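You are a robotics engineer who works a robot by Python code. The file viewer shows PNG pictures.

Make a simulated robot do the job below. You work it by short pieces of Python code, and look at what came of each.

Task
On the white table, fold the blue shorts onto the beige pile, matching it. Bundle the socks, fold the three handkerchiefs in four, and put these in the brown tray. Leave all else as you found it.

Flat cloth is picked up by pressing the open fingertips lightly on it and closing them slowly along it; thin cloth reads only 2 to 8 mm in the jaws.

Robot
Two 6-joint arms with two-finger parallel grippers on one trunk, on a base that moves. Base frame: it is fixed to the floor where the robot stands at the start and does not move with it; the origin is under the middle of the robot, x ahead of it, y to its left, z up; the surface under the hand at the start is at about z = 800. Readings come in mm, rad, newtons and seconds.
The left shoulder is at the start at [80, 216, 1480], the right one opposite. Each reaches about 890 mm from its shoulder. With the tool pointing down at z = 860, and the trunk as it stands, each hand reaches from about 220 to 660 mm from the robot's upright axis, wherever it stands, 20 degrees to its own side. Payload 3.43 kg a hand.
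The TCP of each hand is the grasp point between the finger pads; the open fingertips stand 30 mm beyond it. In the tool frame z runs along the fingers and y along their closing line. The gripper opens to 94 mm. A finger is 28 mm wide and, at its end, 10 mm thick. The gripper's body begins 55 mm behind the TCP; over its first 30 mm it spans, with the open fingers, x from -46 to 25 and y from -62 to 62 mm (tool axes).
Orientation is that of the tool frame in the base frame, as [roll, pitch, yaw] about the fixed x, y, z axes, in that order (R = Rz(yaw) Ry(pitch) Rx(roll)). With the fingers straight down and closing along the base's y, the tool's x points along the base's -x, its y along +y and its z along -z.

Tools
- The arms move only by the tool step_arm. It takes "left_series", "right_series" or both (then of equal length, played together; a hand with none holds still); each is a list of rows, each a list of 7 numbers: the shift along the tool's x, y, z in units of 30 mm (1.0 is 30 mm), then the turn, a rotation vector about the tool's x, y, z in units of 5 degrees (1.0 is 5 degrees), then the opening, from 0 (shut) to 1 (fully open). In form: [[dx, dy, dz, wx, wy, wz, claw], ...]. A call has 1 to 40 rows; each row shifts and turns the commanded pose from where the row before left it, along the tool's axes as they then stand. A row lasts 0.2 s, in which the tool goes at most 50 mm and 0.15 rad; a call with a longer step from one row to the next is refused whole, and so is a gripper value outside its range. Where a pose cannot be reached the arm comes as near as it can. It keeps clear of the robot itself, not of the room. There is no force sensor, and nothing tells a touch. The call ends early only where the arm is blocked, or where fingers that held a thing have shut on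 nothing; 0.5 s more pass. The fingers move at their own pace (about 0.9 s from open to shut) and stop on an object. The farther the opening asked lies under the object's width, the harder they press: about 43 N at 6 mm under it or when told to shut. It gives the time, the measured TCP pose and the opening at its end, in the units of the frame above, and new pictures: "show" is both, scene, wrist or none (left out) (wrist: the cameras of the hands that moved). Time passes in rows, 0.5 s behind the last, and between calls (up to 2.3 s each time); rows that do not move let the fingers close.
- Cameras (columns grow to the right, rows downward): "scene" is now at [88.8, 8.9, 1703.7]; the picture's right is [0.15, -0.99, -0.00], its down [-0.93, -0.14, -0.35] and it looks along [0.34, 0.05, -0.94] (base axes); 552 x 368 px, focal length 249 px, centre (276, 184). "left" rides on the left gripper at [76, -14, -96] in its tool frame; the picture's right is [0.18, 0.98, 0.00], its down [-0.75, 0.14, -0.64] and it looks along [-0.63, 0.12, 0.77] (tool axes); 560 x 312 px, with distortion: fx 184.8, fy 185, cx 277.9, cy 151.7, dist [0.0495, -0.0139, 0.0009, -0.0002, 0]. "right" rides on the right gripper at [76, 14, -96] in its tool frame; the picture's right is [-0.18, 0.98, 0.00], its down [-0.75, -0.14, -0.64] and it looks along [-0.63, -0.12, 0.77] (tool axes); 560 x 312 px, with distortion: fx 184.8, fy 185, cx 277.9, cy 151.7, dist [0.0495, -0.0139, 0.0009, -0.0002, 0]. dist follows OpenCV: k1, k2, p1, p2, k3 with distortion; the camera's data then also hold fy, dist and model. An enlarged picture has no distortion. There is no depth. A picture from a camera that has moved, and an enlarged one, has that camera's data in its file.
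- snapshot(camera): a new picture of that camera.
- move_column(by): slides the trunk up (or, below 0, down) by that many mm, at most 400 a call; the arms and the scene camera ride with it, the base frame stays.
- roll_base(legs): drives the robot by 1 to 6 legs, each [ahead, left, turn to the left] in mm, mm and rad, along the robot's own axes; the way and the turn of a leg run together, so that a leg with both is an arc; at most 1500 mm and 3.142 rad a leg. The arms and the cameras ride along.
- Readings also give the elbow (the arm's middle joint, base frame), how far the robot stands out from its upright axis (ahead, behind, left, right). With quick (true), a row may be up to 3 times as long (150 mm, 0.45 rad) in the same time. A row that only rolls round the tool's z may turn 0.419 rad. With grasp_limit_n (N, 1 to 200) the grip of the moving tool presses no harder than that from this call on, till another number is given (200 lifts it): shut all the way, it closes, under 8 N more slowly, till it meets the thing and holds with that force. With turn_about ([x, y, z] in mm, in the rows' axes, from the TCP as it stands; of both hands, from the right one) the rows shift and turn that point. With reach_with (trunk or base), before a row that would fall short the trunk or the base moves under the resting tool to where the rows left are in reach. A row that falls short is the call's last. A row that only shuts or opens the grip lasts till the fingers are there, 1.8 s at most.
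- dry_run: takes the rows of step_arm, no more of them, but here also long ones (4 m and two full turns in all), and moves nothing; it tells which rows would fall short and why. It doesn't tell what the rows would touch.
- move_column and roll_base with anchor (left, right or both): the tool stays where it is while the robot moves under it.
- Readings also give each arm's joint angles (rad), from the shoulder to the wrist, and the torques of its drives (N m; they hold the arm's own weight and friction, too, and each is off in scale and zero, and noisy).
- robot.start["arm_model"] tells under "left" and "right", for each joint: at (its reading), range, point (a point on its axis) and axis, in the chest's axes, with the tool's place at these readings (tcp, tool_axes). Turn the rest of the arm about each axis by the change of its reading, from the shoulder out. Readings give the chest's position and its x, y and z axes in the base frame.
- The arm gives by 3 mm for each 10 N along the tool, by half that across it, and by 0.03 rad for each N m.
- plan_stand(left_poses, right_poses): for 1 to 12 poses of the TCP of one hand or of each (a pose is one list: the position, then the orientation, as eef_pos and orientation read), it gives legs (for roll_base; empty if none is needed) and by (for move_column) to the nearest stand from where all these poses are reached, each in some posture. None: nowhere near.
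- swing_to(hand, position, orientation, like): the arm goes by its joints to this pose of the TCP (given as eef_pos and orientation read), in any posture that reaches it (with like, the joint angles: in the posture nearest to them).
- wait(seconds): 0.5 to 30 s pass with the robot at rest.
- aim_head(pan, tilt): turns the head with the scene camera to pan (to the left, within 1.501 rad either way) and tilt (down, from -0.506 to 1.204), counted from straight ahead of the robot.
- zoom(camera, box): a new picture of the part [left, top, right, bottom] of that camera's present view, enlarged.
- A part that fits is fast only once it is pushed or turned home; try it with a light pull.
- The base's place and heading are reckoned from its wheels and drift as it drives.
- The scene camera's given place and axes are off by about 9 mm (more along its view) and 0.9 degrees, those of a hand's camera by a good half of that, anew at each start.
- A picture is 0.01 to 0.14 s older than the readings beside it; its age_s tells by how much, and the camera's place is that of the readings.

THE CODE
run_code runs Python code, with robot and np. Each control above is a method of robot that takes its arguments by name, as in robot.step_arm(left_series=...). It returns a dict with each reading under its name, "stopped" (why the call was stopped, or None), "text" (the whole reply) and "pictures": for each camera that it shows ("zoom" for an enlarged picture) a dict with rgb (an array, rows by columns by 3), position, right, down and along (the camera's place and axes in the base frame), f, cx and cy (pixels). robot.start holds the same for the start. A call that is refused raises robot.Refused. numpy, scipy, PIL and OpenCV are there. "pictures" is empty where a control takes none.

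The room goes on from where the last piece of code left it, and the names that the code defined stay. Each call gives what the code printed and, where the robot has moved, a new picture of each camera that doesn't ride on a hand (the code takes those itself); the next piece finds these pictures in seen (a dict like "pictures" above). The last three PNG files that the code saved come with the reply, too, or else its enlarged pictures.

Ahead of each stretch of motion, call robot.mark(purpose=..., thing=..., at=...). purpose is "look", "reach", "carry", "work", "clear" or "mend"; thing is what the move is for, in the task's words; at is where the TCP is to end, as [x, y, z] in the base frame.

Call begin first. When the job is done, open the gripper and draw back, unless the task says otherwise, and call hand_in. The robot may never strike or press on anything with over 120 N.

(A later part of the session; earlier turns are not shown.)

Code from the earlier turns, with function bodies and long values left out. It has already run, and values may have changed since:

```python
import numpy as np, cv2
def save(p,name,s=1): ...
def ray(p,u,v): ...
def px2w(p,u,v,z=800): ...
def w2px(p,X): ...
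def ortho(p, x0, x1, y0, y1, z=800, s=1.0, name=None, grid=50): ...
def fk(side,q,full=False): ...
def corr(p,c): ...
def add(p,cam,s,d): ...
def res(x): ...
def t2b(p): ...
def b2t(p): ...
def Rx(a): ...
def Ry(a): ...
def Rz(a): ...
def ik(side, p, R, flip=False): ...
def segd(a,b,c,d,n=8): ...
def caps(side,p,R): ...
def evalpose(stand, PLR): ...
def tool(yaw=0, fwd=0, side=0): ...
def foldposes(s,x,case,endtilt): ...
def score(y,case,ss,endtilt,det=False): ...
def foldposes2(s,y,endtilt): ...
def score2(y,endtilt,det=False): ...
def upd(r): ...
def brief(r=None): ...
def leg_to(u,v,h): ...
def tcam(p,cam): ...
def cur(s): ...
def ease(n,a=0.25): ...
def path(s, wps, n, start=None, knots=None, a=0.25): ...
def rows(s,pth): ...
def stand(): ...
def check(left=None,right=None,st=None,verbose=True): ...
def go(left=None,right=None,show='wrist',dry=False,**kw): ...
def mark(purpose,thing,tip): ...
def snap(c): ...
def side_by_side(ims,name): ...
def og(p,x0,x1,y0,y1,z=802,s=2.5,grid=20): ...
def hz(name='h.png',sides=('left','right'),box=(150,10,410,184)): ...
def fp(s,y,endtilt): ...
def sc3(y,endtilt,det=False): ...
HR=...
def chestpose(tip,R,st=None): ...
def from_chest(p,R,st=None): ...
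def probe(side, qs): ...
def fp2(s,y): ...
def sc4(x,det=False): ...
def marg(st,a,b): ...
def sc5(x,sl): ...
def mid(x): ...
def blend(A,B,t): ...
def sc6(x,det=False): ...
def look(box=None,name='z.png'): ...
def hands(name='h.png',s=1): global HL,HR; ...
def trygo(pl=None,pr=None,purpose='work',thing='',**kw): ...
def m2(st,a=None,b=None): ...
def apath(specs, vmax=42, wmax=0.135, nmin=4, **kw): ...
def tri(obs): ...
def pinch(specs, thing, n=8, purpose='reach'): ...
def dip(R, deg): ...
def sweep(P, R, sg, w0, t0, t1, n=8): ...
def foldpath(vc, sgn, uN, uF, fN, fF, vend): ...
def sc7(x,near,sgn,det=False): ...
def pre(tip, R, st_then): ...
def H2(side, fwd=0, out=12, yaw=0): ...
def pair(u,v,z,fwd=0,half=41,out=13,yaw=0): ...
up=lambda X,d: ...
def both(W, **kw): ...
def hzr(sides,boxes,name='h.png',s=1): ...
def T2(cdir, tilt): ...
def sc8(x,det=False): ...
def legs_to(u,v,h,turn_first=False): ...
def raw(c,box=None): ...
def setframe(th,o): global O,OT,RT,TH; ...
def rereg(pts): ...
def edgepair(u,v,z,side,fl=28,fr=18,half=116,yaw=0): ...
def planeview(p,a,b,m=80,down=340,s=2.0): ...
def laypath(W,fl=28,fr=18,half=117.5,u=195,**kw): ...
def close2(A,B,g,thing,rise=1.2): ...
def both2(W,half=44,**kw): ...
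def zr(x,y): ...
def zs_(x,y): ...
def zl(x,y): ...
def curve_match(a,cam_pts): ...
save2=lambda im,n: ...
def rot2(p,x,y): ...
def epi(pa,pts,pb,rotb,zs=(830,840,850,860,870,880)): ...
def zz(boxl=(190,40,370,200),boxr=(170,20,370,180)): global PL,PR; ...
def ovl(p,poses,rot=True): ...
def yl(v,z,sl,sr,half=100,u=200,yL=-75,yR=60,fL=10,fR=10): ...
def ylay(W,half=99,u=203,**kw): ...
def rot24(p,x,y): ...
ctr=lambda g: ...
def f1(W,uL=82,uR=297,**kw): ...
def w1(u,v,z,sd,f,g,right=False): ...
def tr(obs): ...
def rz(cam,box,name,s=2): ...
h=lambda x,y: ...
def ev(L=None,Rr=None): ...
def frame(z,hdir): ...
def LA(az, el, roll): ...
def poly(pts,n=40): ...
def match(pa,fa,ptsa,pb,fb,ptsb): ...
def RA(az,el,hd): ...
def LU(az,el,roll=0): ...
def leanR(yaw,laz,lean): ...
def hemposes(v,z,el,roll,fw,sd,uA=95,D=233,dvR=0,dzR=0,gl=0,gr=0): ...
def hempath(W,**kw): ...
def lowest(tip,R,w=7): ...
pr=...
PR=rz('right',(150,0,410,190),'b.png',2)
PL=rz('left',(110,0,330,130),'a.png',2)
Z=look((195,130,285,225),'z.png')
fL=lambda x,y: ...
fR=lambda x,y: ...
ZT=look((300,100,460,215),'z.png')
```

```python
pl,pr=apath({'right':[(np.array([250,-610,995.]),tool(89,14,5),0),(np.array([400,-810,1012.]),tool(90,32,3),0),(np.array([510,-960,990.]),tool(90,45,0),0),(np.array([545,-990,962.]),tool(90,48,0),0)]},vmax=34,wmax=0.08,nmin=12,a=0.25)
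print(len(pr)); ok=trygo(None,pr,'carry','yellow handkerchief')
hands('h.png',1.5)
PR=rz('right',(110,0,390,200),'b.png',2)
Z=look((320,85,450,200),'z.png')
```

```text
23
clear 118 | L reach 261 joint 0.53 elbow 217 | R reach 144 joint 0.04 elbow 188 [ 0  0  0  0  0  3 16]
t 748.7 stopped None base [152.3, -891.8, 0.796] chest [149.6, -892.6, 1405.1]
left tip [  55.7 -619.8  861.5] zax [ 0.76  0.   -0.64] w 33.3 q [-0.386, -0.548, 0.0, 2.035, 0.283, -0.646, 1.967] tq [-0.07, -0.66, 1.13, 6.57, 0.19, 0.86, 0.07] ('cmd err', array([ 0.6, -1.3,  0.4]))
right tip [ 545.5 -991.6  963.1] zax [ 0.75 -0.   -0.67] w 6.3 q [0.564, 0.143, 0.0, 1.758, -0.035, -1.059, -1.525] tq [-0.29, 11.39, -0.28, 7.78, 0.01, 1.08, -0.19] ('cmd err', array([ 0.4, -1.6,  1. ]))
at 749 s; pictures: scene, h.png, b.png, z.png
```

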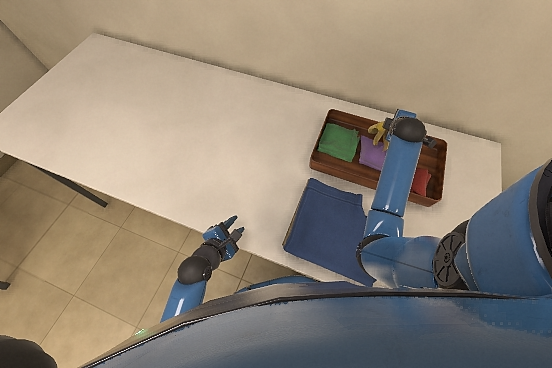

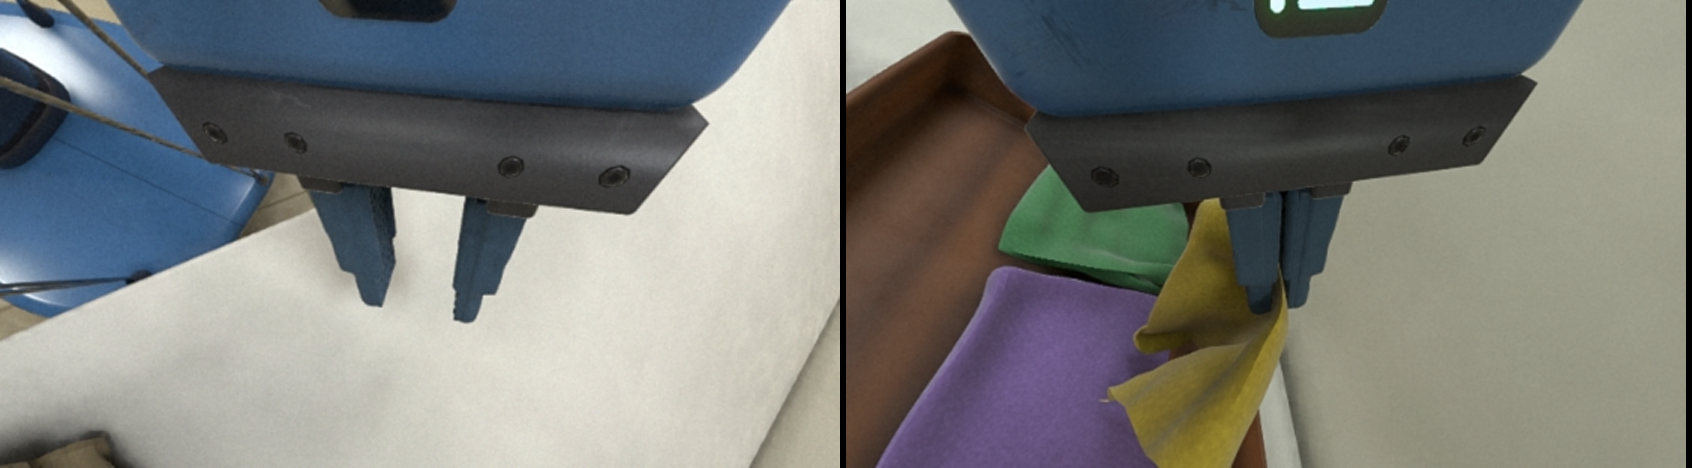

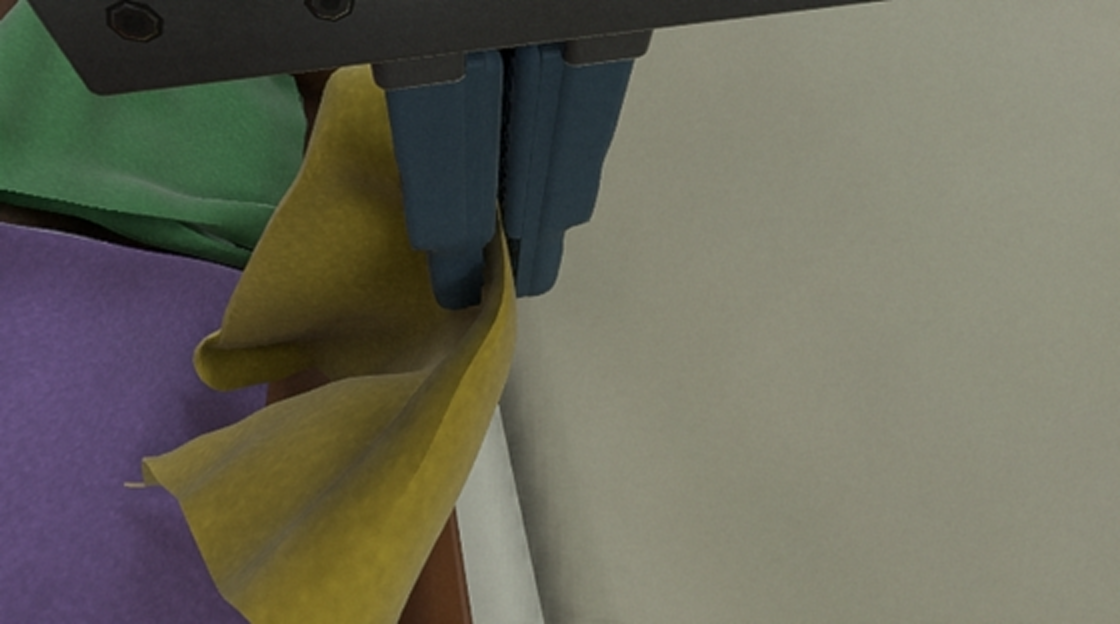

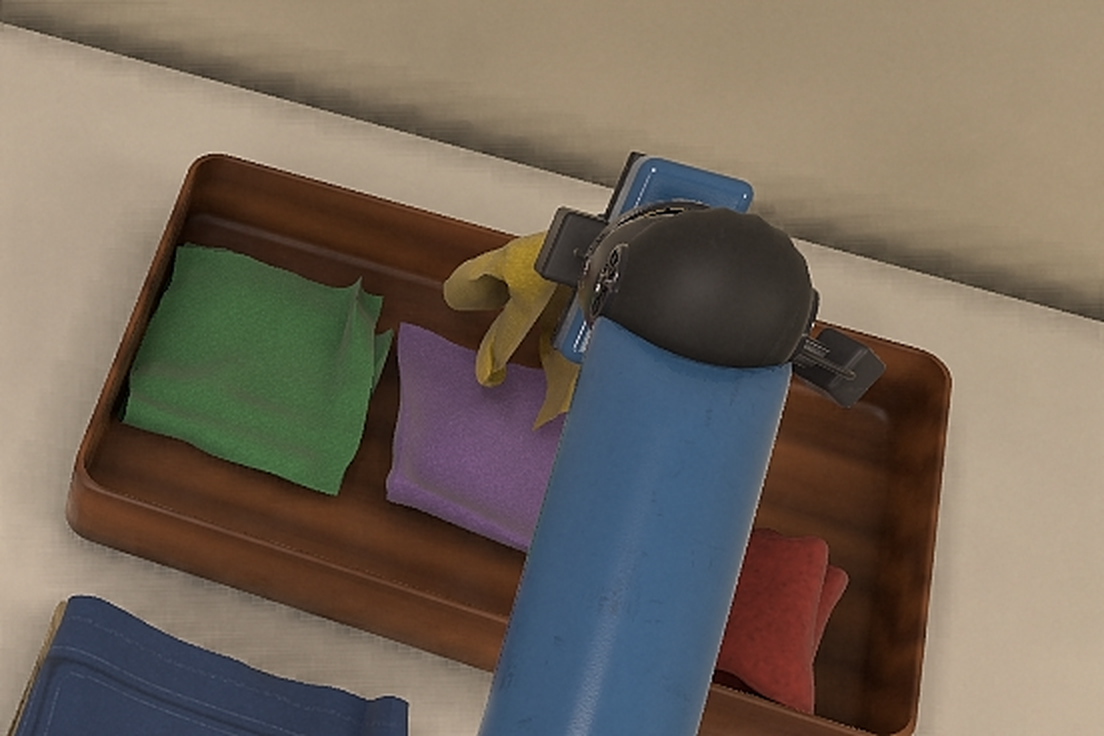

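```python
fR=lambda x,y:rot2(PR,x,y)
print('P',tr([(Z,*h(490,382)),(PR,*fR(205,368))]),'Y2',tr([(Z,*h(533,430)),(PR,*fR(125,485))]))
print('rim',[px2w(ZT,*h(x,y),z=861).round() for x,y in [(500,128),(650,170),(800,213)]])
print('wall foot',[px2w(ZT,*h(x,y),z=800).round() for x,y in [(560,66),(800,131),(1000,187)]])
print('right cam rim/wall',[px2w(PR,*fR(x,y),z=861).round() for x,y in [(457,510),(470,620)]],[px2w(PR,*fR(x,y),z=800).round() for x,y in [(500,410),(543,620)]])
for p,f in [((660,-990,995),20),((665,-990,930),20),((665,-990,930),25),((675,-990,930),28)]: print(p,f,ev(None,(np.array(p,float),tool(90,f,0))))
```

```text
P ([547.0, -972.0, 832.0], [0.7, 0.7]) Y2 ([533.0, -1006.0, 817.0], [0.1, 0.1])
rim [array([ 635., -930.,  861.]), array([  635., -1022.,   861.]), array([  635., -1110.,   861.])]
wall foot [array([ 765., -964.,  800.]), array([  766., -1124.,   800.]), array([  765., -1251.,   800.])]
right cam rim/wall [array([  640., -1025.,   861.]), array([  638., -1059.,   861.])] [array([ 764., -954.,  800.]), array([  764., -1062.,   800.])]
(660, -990, 995) 20 (311, {'right': ([0.58, 0.83, 0.0, 0.95, -0.01, -1.43, -1.54], 45, np.float64(0.58), 328)})
(665, -990, 930) 20 (311, {'right': ([0.58, 0.86, 0.0, 0.68, -0.01, -1.19, -1.54], 18, np.float64(0.64), 338)})
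(665, -990, 930) 25 (311, {'right': ([0.57, 0.77, 0.0, 0.84, -0.01, -1.17, -1.54], 32, np.float64(0.8), 310)})
(675, -990, 930) 28 (311, {'right': ([0.57, 0.76, 0.0, 0.82, -0.02, -1.1, -1.54], 31, np.float64(0.79), 309)})
at 749 s; pictures: none, as the robot has not moved
```

```python
for p,f in [((575,-990,1010),5),((575,-990,1010),0),((560,-990,1005),-5)]: print(p,f,ev(None,(np.array(p,float),tool(90,f,0))))
pl,pr=apath({'right':[(np.array([556,-990,995.]),tool(90,30,0),0),(np.array([575,-990,1008.]),tool(90,1,0),0)]},vmax=20,wmax=0.1,nmin=8,knots=[0,.4,1])
ok=trygo(None,pr,'mend','yellow handkerchief')
hands('h.png',1.5)
PR=rz('right',(130,0,410,200),'b.png',2)
Z=look((330,70,460,185),'z.png')
```

```text
(575, -990, 1010) 5 (311, {'right': ([0.57, 0.76, 0.0, 1.18, -0.0, -1.84, -1.54], 77, np.float64(0.16), 307)})
(575, -990, 1010) 0 (311, {'right': ([0.58, 0.83, 0.0, 1.04, -0.0, -1.87, -1.54], 57, np.float64(0.14), 327)})
(560, -990, 1005) -5 (311, {'right': ([0.58, 0.84, 0.0, 0.99, 0.0, -1.92, -1.54], 50, np.float64(0.08), 332)})
clear 271 | L reach 261 joint 0.53 elbow 217 | R reach 61 joint 0.15 elbow 194 [ 0  0  0  0 10 10  0]
t 751.9 stopped None base [152.3, -891.8, 0.796] chest [149.5, -892.6, 1405.1]
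left tip [  55.7 -619.8  861.5] zax [ 0.76  0.   -0.64] w 33.3 q [-0.386, -0.548, 0.0, 2.035, 0.283, -0.646, 1.967] tq [0.18, -0.76, 1.32, 6.98, 0.09, 0.81, 0.01] ('cmd err', array([ 0.6, -1.3,  0.4]))
right tip [ 575.2 -990.8 1010. ] zax [ 0.02 -0.   -1.  ] w 6.3 q [0.578, 0.805, 0.0, 1.084, 0.0, -1.866, -1.541] tq [-0.41, 20.37, -0.27, 7.03, -0.03, 0.04, -0.14] ('cmd err', array([-0.1, -0.8,  2. ]))
at 753 s; pictures: scene, h.png, b.png, z.png
```

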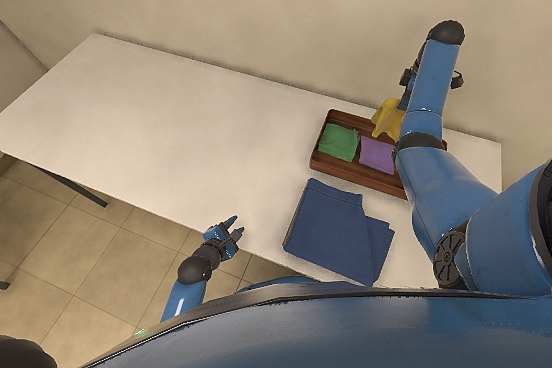

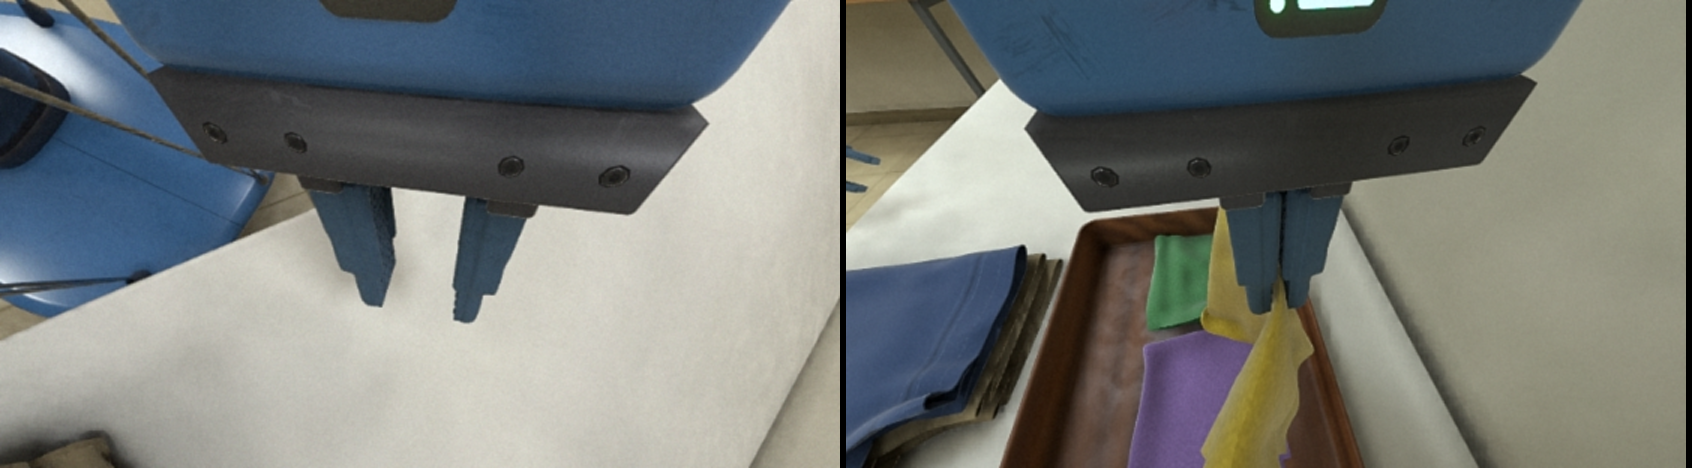

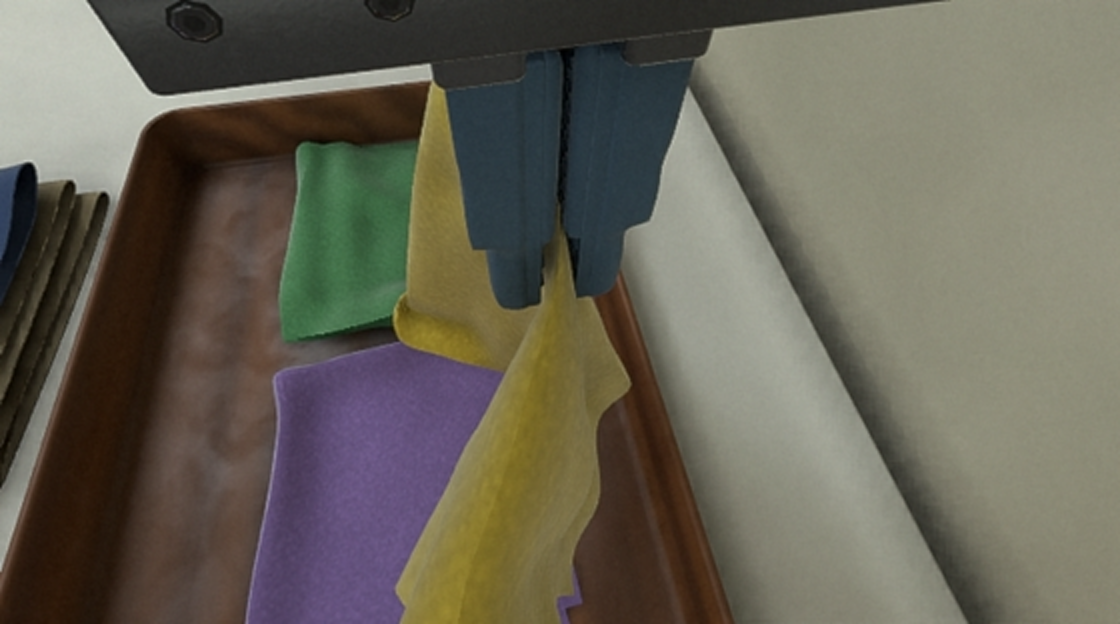

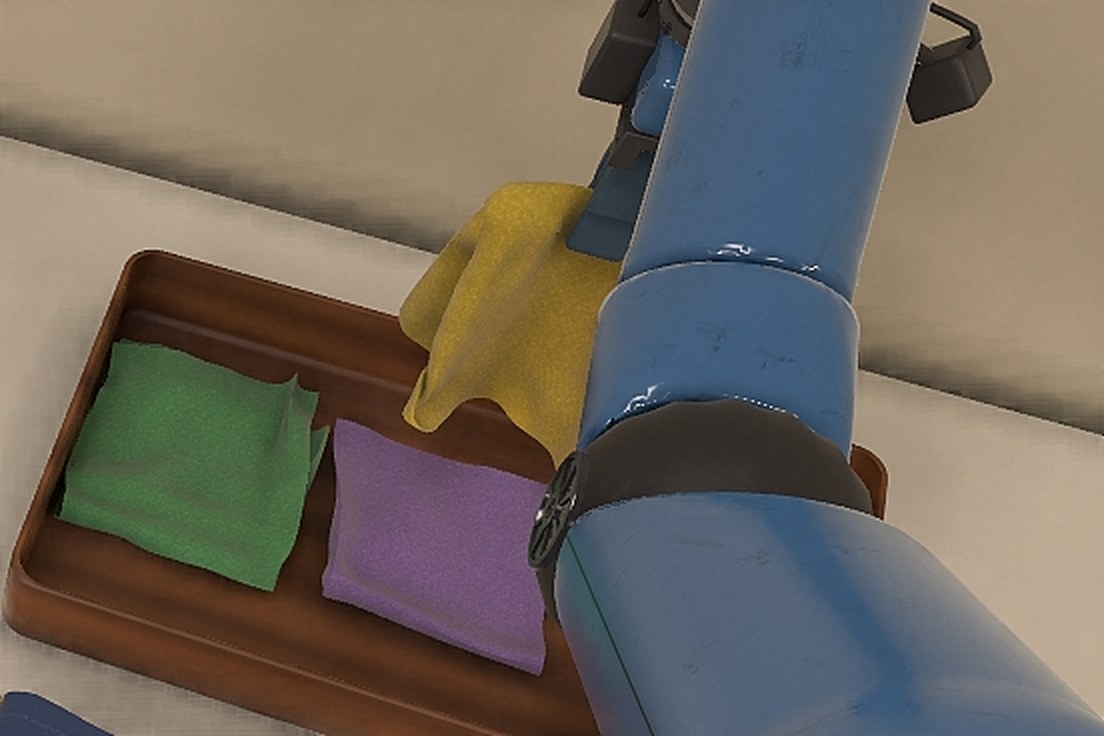

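```python
VT=-992
pl,pr=apath({'right':[(np.array([640,VT,1010.]),tool(90,13,0),0),(np.array([678,VT,990.]),tool(90,21,0),0),(np.array([680,VT,958.]),tool(90,23,0),0),(np.array([668,VT,941.]),tool(90,23,0),0)]},vmax=18,wmax=0.1,nmin=8)
ok=trygo(None,pr,'carry','yellow handkerchief')
hands('h.png',1.5)
PR=rz('right',(130,0,410,200),'b.png',2)
Z=look((340,70,460,185),'z.png')
```

```text
clear 311 | L reach 261 joint 0.53 elbow 217 | R reach 23 joint 0.16 elbow 323 [ 0  0  0  0 10  0 12]
t 755.6 stopped None base [152.3, -891.8, 0.796] chest [149.6, -892.6, 1405.1]
left tip [  55.7 -619.8  861.5] zax [ 0.76  0.   -0.64] w 33.3 q [-0.386, -0.548, 0.0, 2.035, 0.283, -0.646, 1.967] tq [0.54, -0.54, 1.09, 6.51, 0.19, 0.91, 0.02] ('cmd err', array([ 0.6, -1.3,  0.4]))
right tip [ 668.7 -992.8  943.1] zax [ 0.39  0.   -0.92] w 6.3 q [0.581, 0.81, 0.0, 0.806, -0.007, -1.211, -1.546] tq [-0.2, 21.58, -0.37, 6.8, -0.01, 0.61, -0.18] ('cmd err', array([ 0.7, -0.9,  2.1]))
at 756 s; pictures: scene, h.png, b.png, z.png
```

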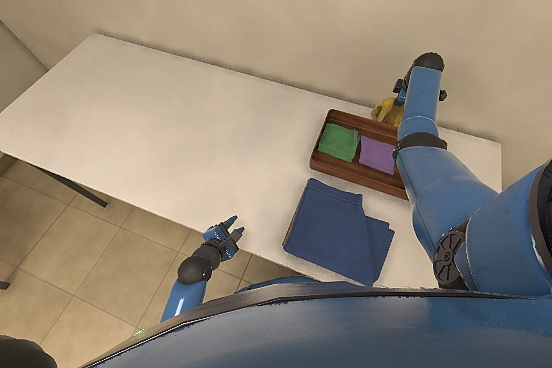

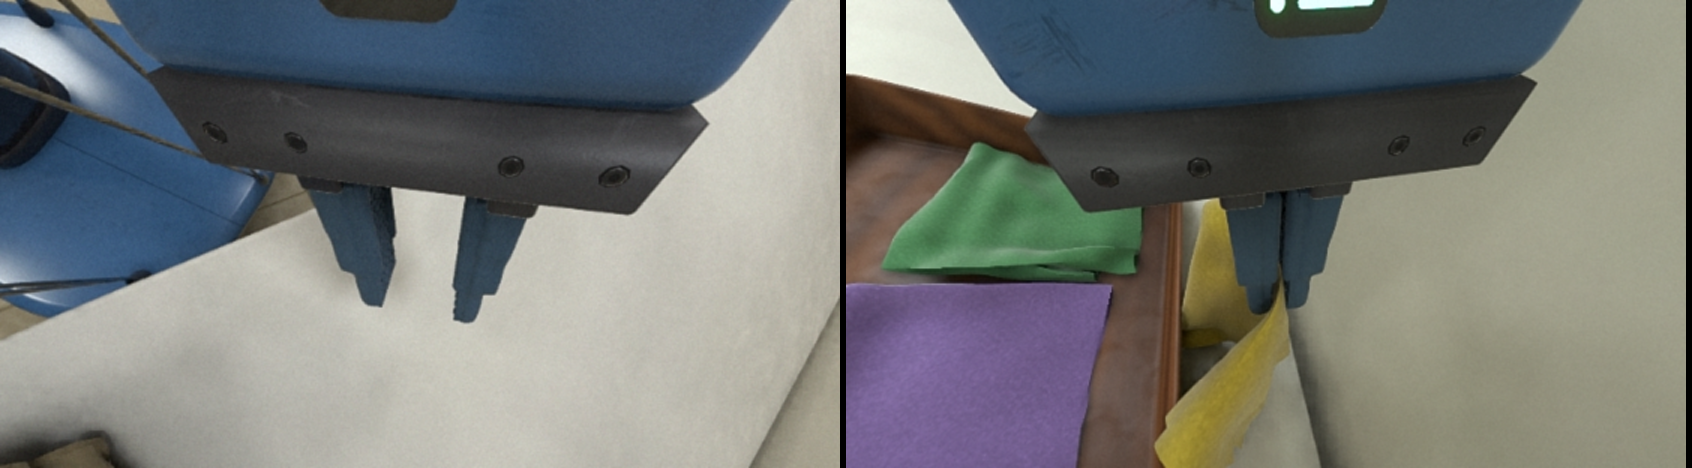

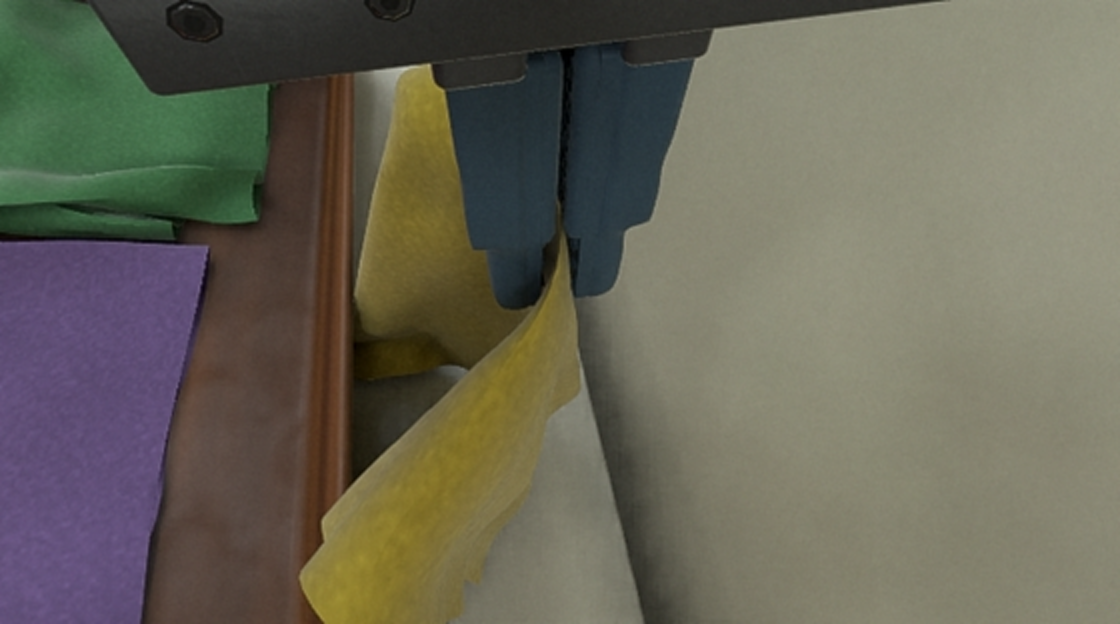

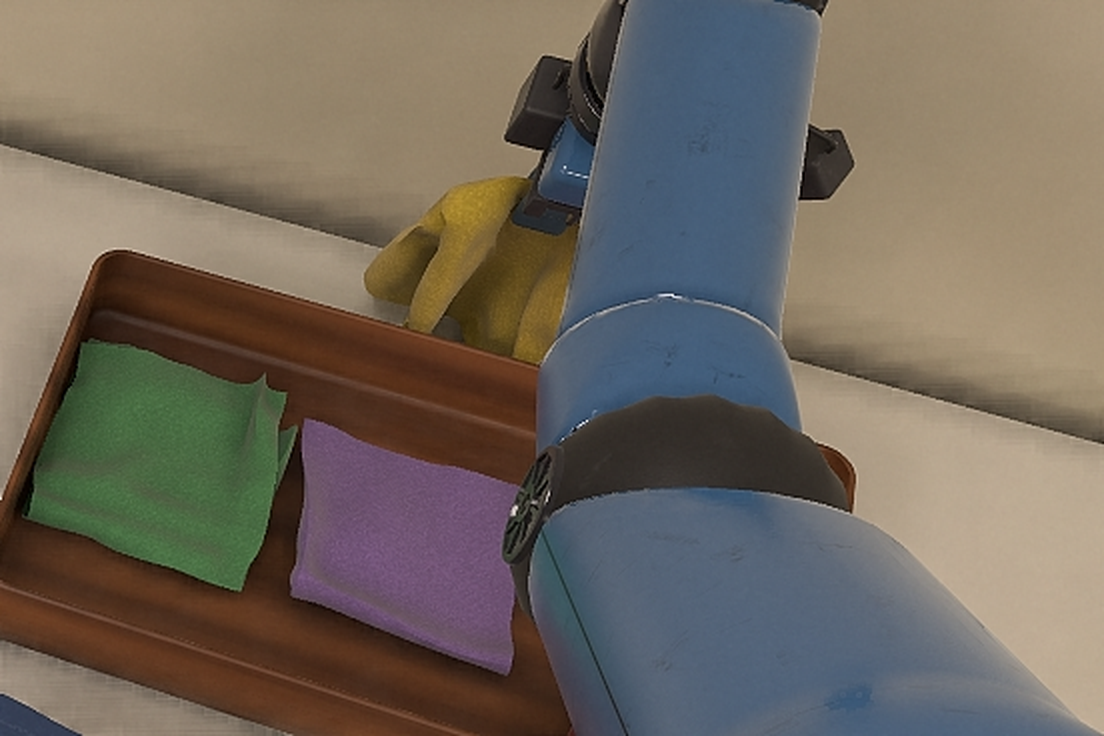

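```python
pl,pr=apath({'right':[(np.array([640,VT,926.]),tool(90,23,0),0),(np.array([608,VT,903.]),tool(90,27,0),0),(np.array([585,VT,884.]),tool(90,32,0),0)]},vmax=12,wmax=0.1,nmin=8)
ok=trygo(None,pr,'carry','yellow handkerchief')
hands('h.png',1.5)
PR=rz('right',(130,0,410,200),'b.png',2)
Z=look((340,85,460,200),'z.png')
```

```text
clear 298 | L reach 261 joint 0.53 elbow 217 | R reach 30 joint 0.74 elbow 224 [12  0  0  0  0  3 12]
t 758.5 stopped None base [152.3, -891.8, 0.796] chest [149.5, -892.6, 1405.0]
left tip [  55.7 -619.8  861.5] zax [ 0.76  0.   -0.64] w 33.3 q [-0.386, -0.548, 0.0, 2.035, 0.283, -0.646, 1.967] tq [0.62, -0.77, 1.35, 6.95, 0.15, 0.88, 0.0] ('cmd err', array([ 0.6, -1.3,  0.4]))
right tip [ 586.2 -992.2  885.3] zax [ 0.53  0.   -0.85] w 6.3 q [0.574, 0.389, 0.0, 1.299, -0.016, -1.126, -1.536] tq [-0.11, 16.14, -0.3, 7.2, 0.03, 0.71, -0.16] ('cmd err', array([ 1.1, -0.3,  1.3]))
at 759 s; pictures: scene, h.png, b.png, z.png
```

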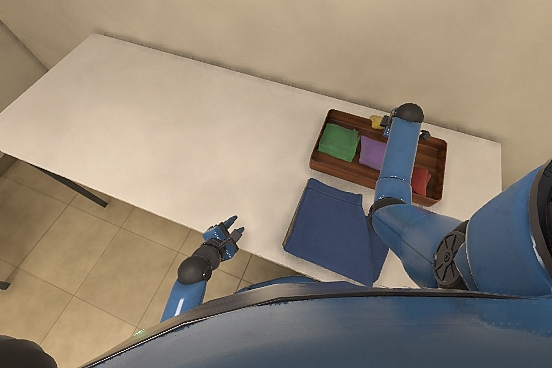

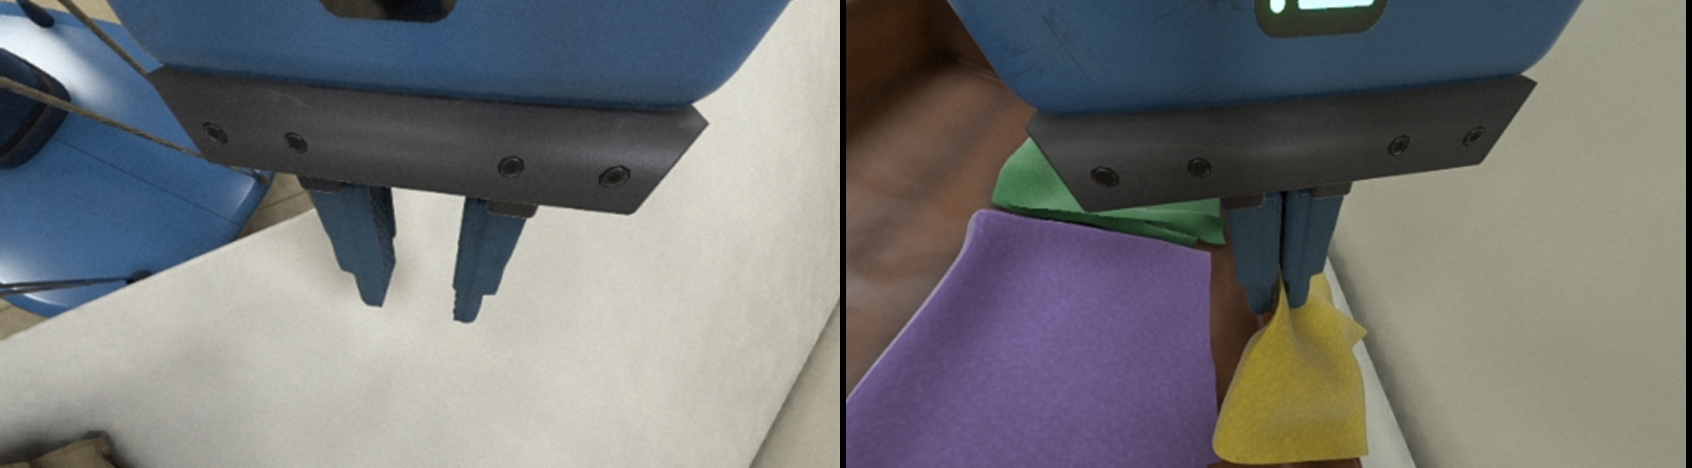

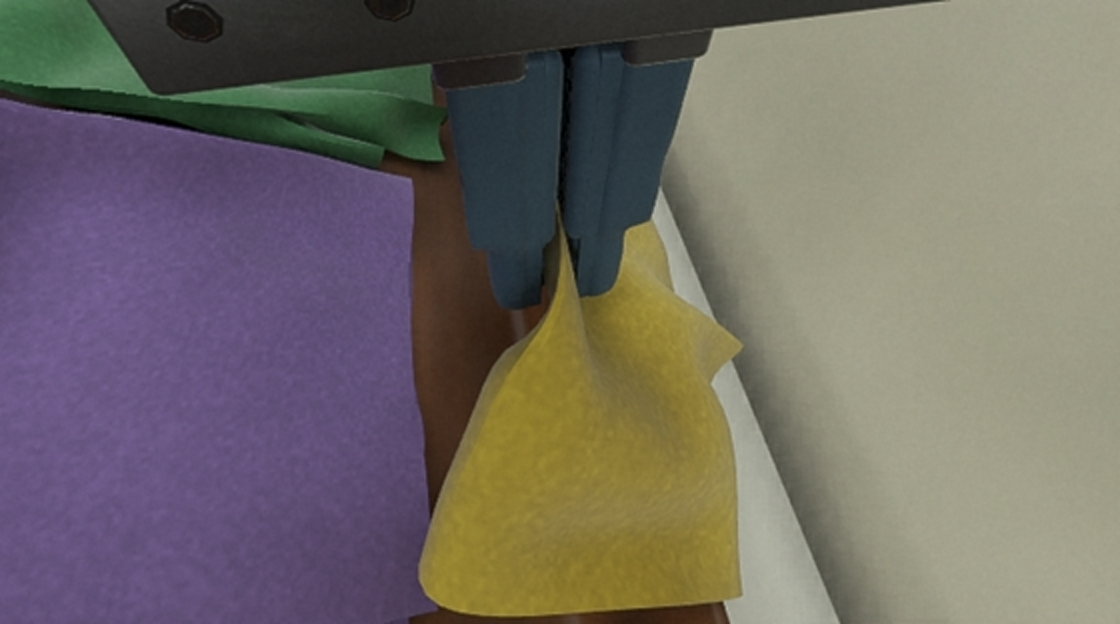

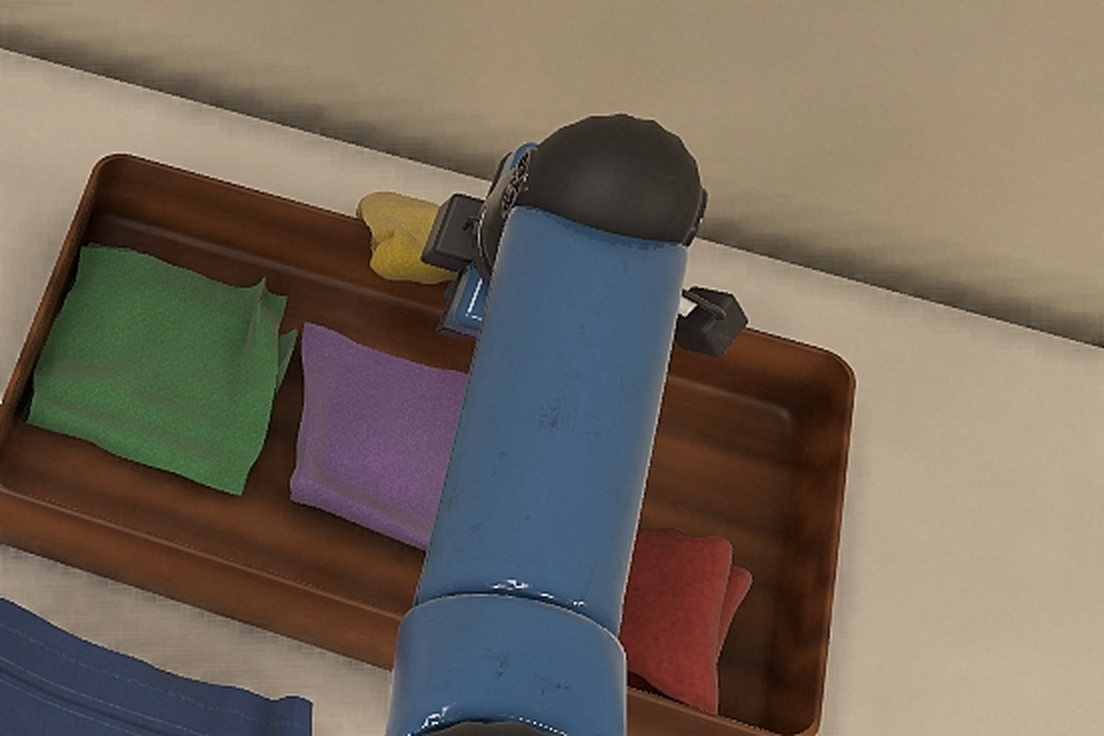

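```python
pl,pr=apath({'right':[(np.array([556,VT,866.]),tool(90,38,0),0),(np.array([528,VT,851.]),tool(90,42,0),0),(np.array([503,VT,841.]),tool(90,42,0),0)]},vmax=11,wmax=0.1,nmin=8)
print([lowest(*p[:2]) for p in pr[-2:]])
ok=trygo(None,pr,'carry','yellow handkerchief')
hands('h.png',1.5)
PR=rz('right',(110,0,410,200),'b.png',2)
Z=look((340,100,450,205),'z.png')
```

```text
[(np.float64(863.8), np.float64(834.4)), (np.float64(862.7), np.float64(833.3))]
clear 266 | L reach 261 joint 0.53 elbow 217 | R reach 98 joint 0.89 elbow 186 [12  0  0  0  0  0 12]
t 761.5 stopped None base [152.3, -891.7, 0.796] chest [149.5, -892.6, 1405.0]
left tip [  55.7 -619.8  861.5] zax [ 0.76  0.   -0.64] w 33.3 q [-0.386, -0.548, 0.0, 2.035, 0.283, -0.646, 1.967] tq [0.29, -0.7, 1.12, 7.22, 0.22, 0.88, 0.04] ('cmd err', array([ 0.6, -1.3,  0.4]))
right tip [ 504.6 -993.1  842.2] zax [ 0.67  0.   -0.74] w 6.3 q [0.567, 0.063, 0.0, 1.534, -0.03, -0.864, -1.522] tq [0.11, 10.69, -0.24, 7.46, 0.01, 0.92, -0.22] ('cmd err', array([ 1.6, -1.2,  1.2]))
at 762 s; pictures: scene, h.png, b.png, z.png
```

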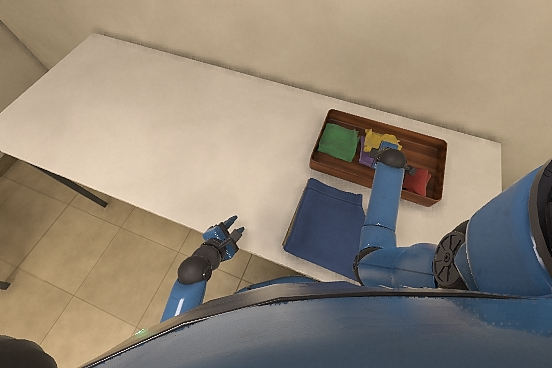

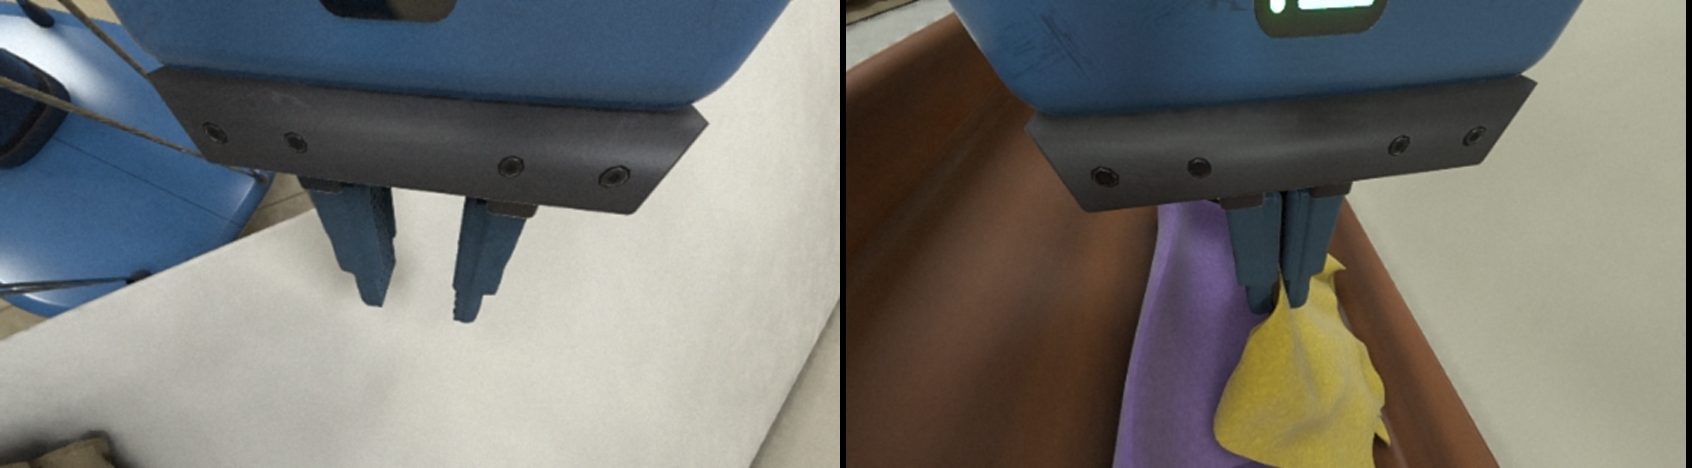

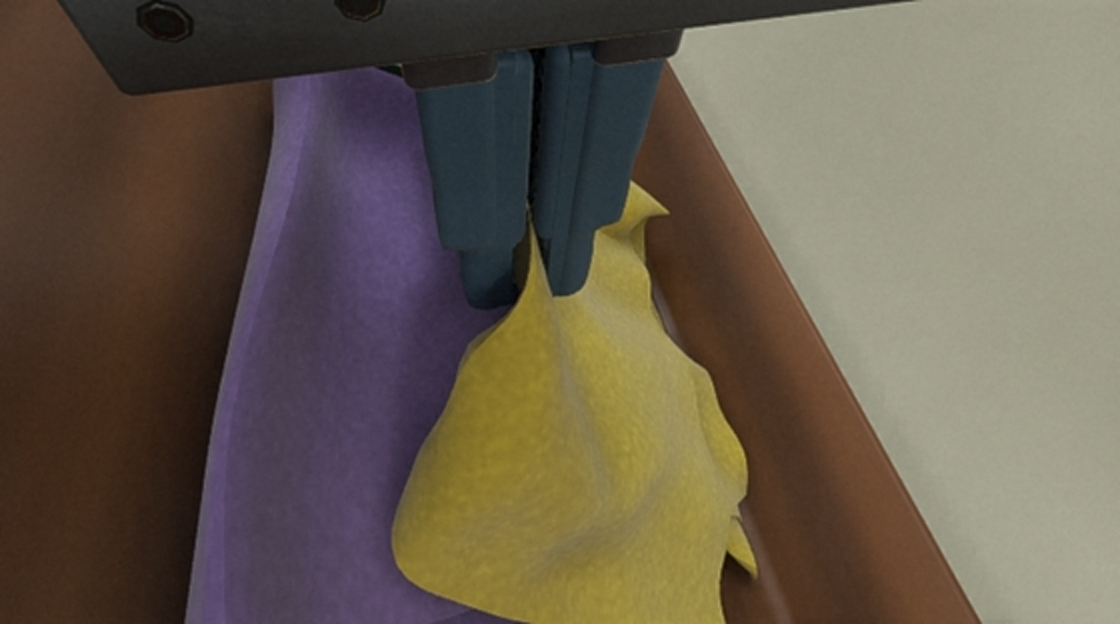

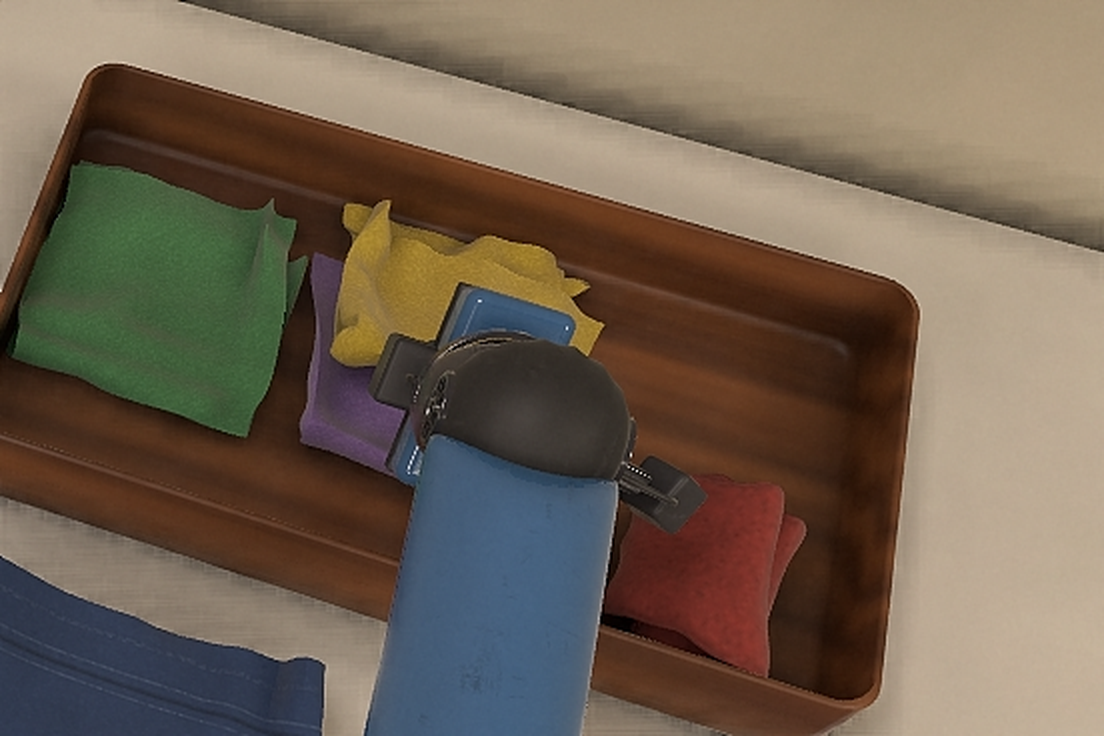

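```python
Rt=tool(90,36,0)
W=[(np.array([490,VT,836.]),tool(90,38,0),0),(np.array([484,VT,834.]),Rt,0),(np.array([484,VT,835.]),Rt,26),(np.array([484,VT,835.]),Rt,26),(np.array([464,VT,853.]),tool(90,34,0),28),(np.array([446,VT,885.]),tool(90,28,0),34),(np.array([432,VT-6,935.]),tool(90,20,0),50)]
pl,pr=apath({'right':W},vmax=20,nmin=18,a=0.1,knots=[0,.14,.24,.4,.5,.68,.83,1])
def rimclear(tip,R):
    Q=np.array(tip)+np.array([(0,y,z) for y in (-62,62) for z in np.linspace(-85,-130,10)])@R.T; return np.hypot(np.maximum(0,np.abs(Q[:,0]-367)-5),np.maximum(0,Q[:,2]-861)).min().round()
print(len(pr),[rimclear(*p[:2]) for p in pr])
ok=trygo(None,pr,'clear','yellow handkerchief')
hands('h.png',1.5)
PR=rz('right',(100,0,400,200),'b.png',2)
Z=look((340,100,450,205),'z.png')
```

```text
18 [np.float64(21.0), np.float64(18.0), np.float64(16.0), np.float64(13.0), np.float64(13.0), np.float64(13.0), np.float64(13.0), np.float64(13.0), np.float64(13.0), np.float64(13.0), np.float64(19.0), np.float64(28.0), np.float64(44.0), np.float64(63.0), np.float64(83.0), np.float64(105.0), np.float64(125.0), np.float64(134.0)]
clear 266 | L reach 261 joint 0.53 elbow 217 | R reach 143 joint 0.33 elbow 184 [11  0  0  0  0 17 11]
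t 766.4 stopped None base [152.3, -891.8, 0.796] chest [149.6, -892.6, 1405.1]
left tip [  55.7 -619.8  861.5] zax [ 0.76  0.   -0.64] w 33.3 q [-0.386, -0.548, 0.0, 2.035, 0.283, -0.646, 1.967] tq [0.17, -0.71, 0.69, 6.97, 0.21, 0.85, -0.02] ('cmd err', array([ 0.6, -1.3,  0.4]))
right tip [ 433.2 -998.9  936.3] zax [ 0.34 -0.   -0.94] w 51.2 q [0.579, 0.126, 0.0, 1.904, -0.01, -1.677, -1.55] tq [-0.07, 10.37, -0.34, 6.64, -0.03, 0.46, -0.16] ('cmd err', array([ 1.2, -0.8,  1.3]))
at 766 s; pictures: scene, h.png, b.png, z.png
```

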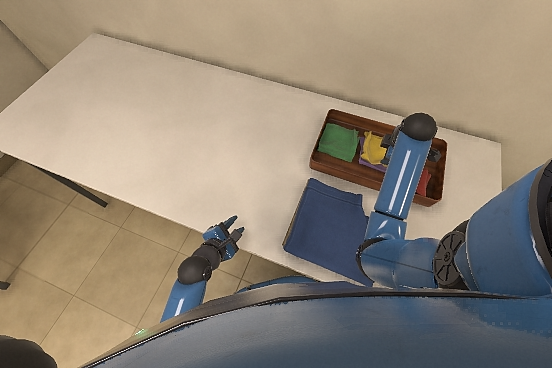

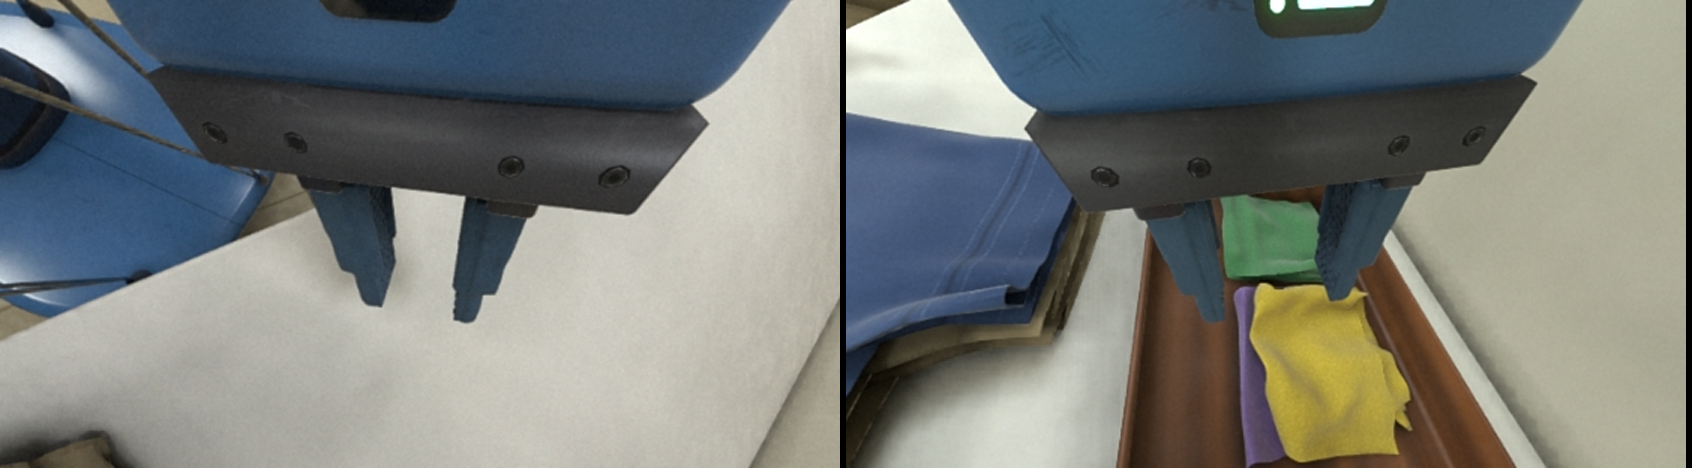

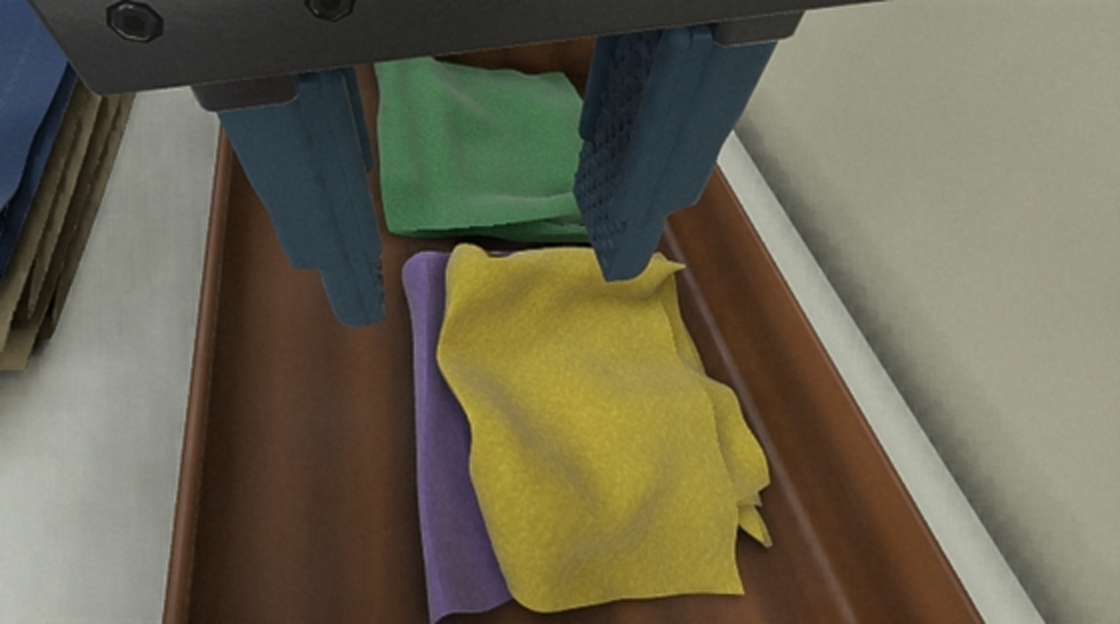

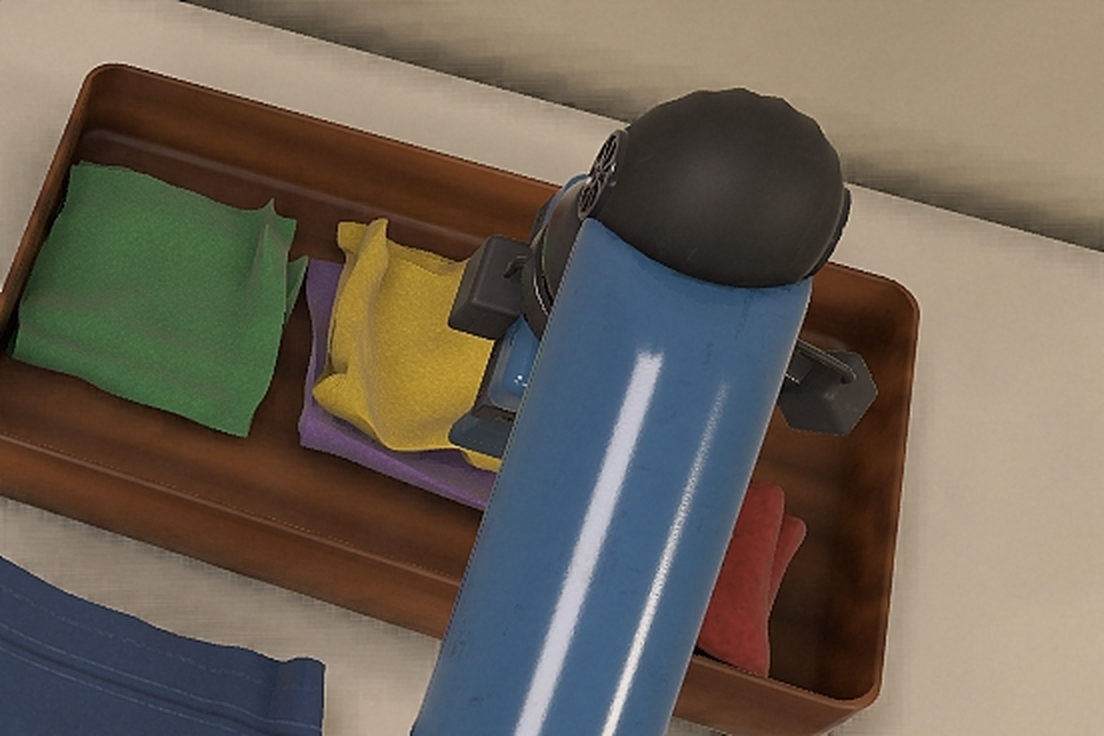

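```python
PR=rz('right',(170,0,310,130),'b.png',2)
Z=look((356,122,402,172),'z.png')
save2(np.hstack([og(PR,420,650,-1120,-890,z=822,s=3.6),og(Z,420,650,-1120,-890,z=822,s=3.6)]),'o.png')
```

```text
at 766 s; pictures: b.png, z.png, o.png
```

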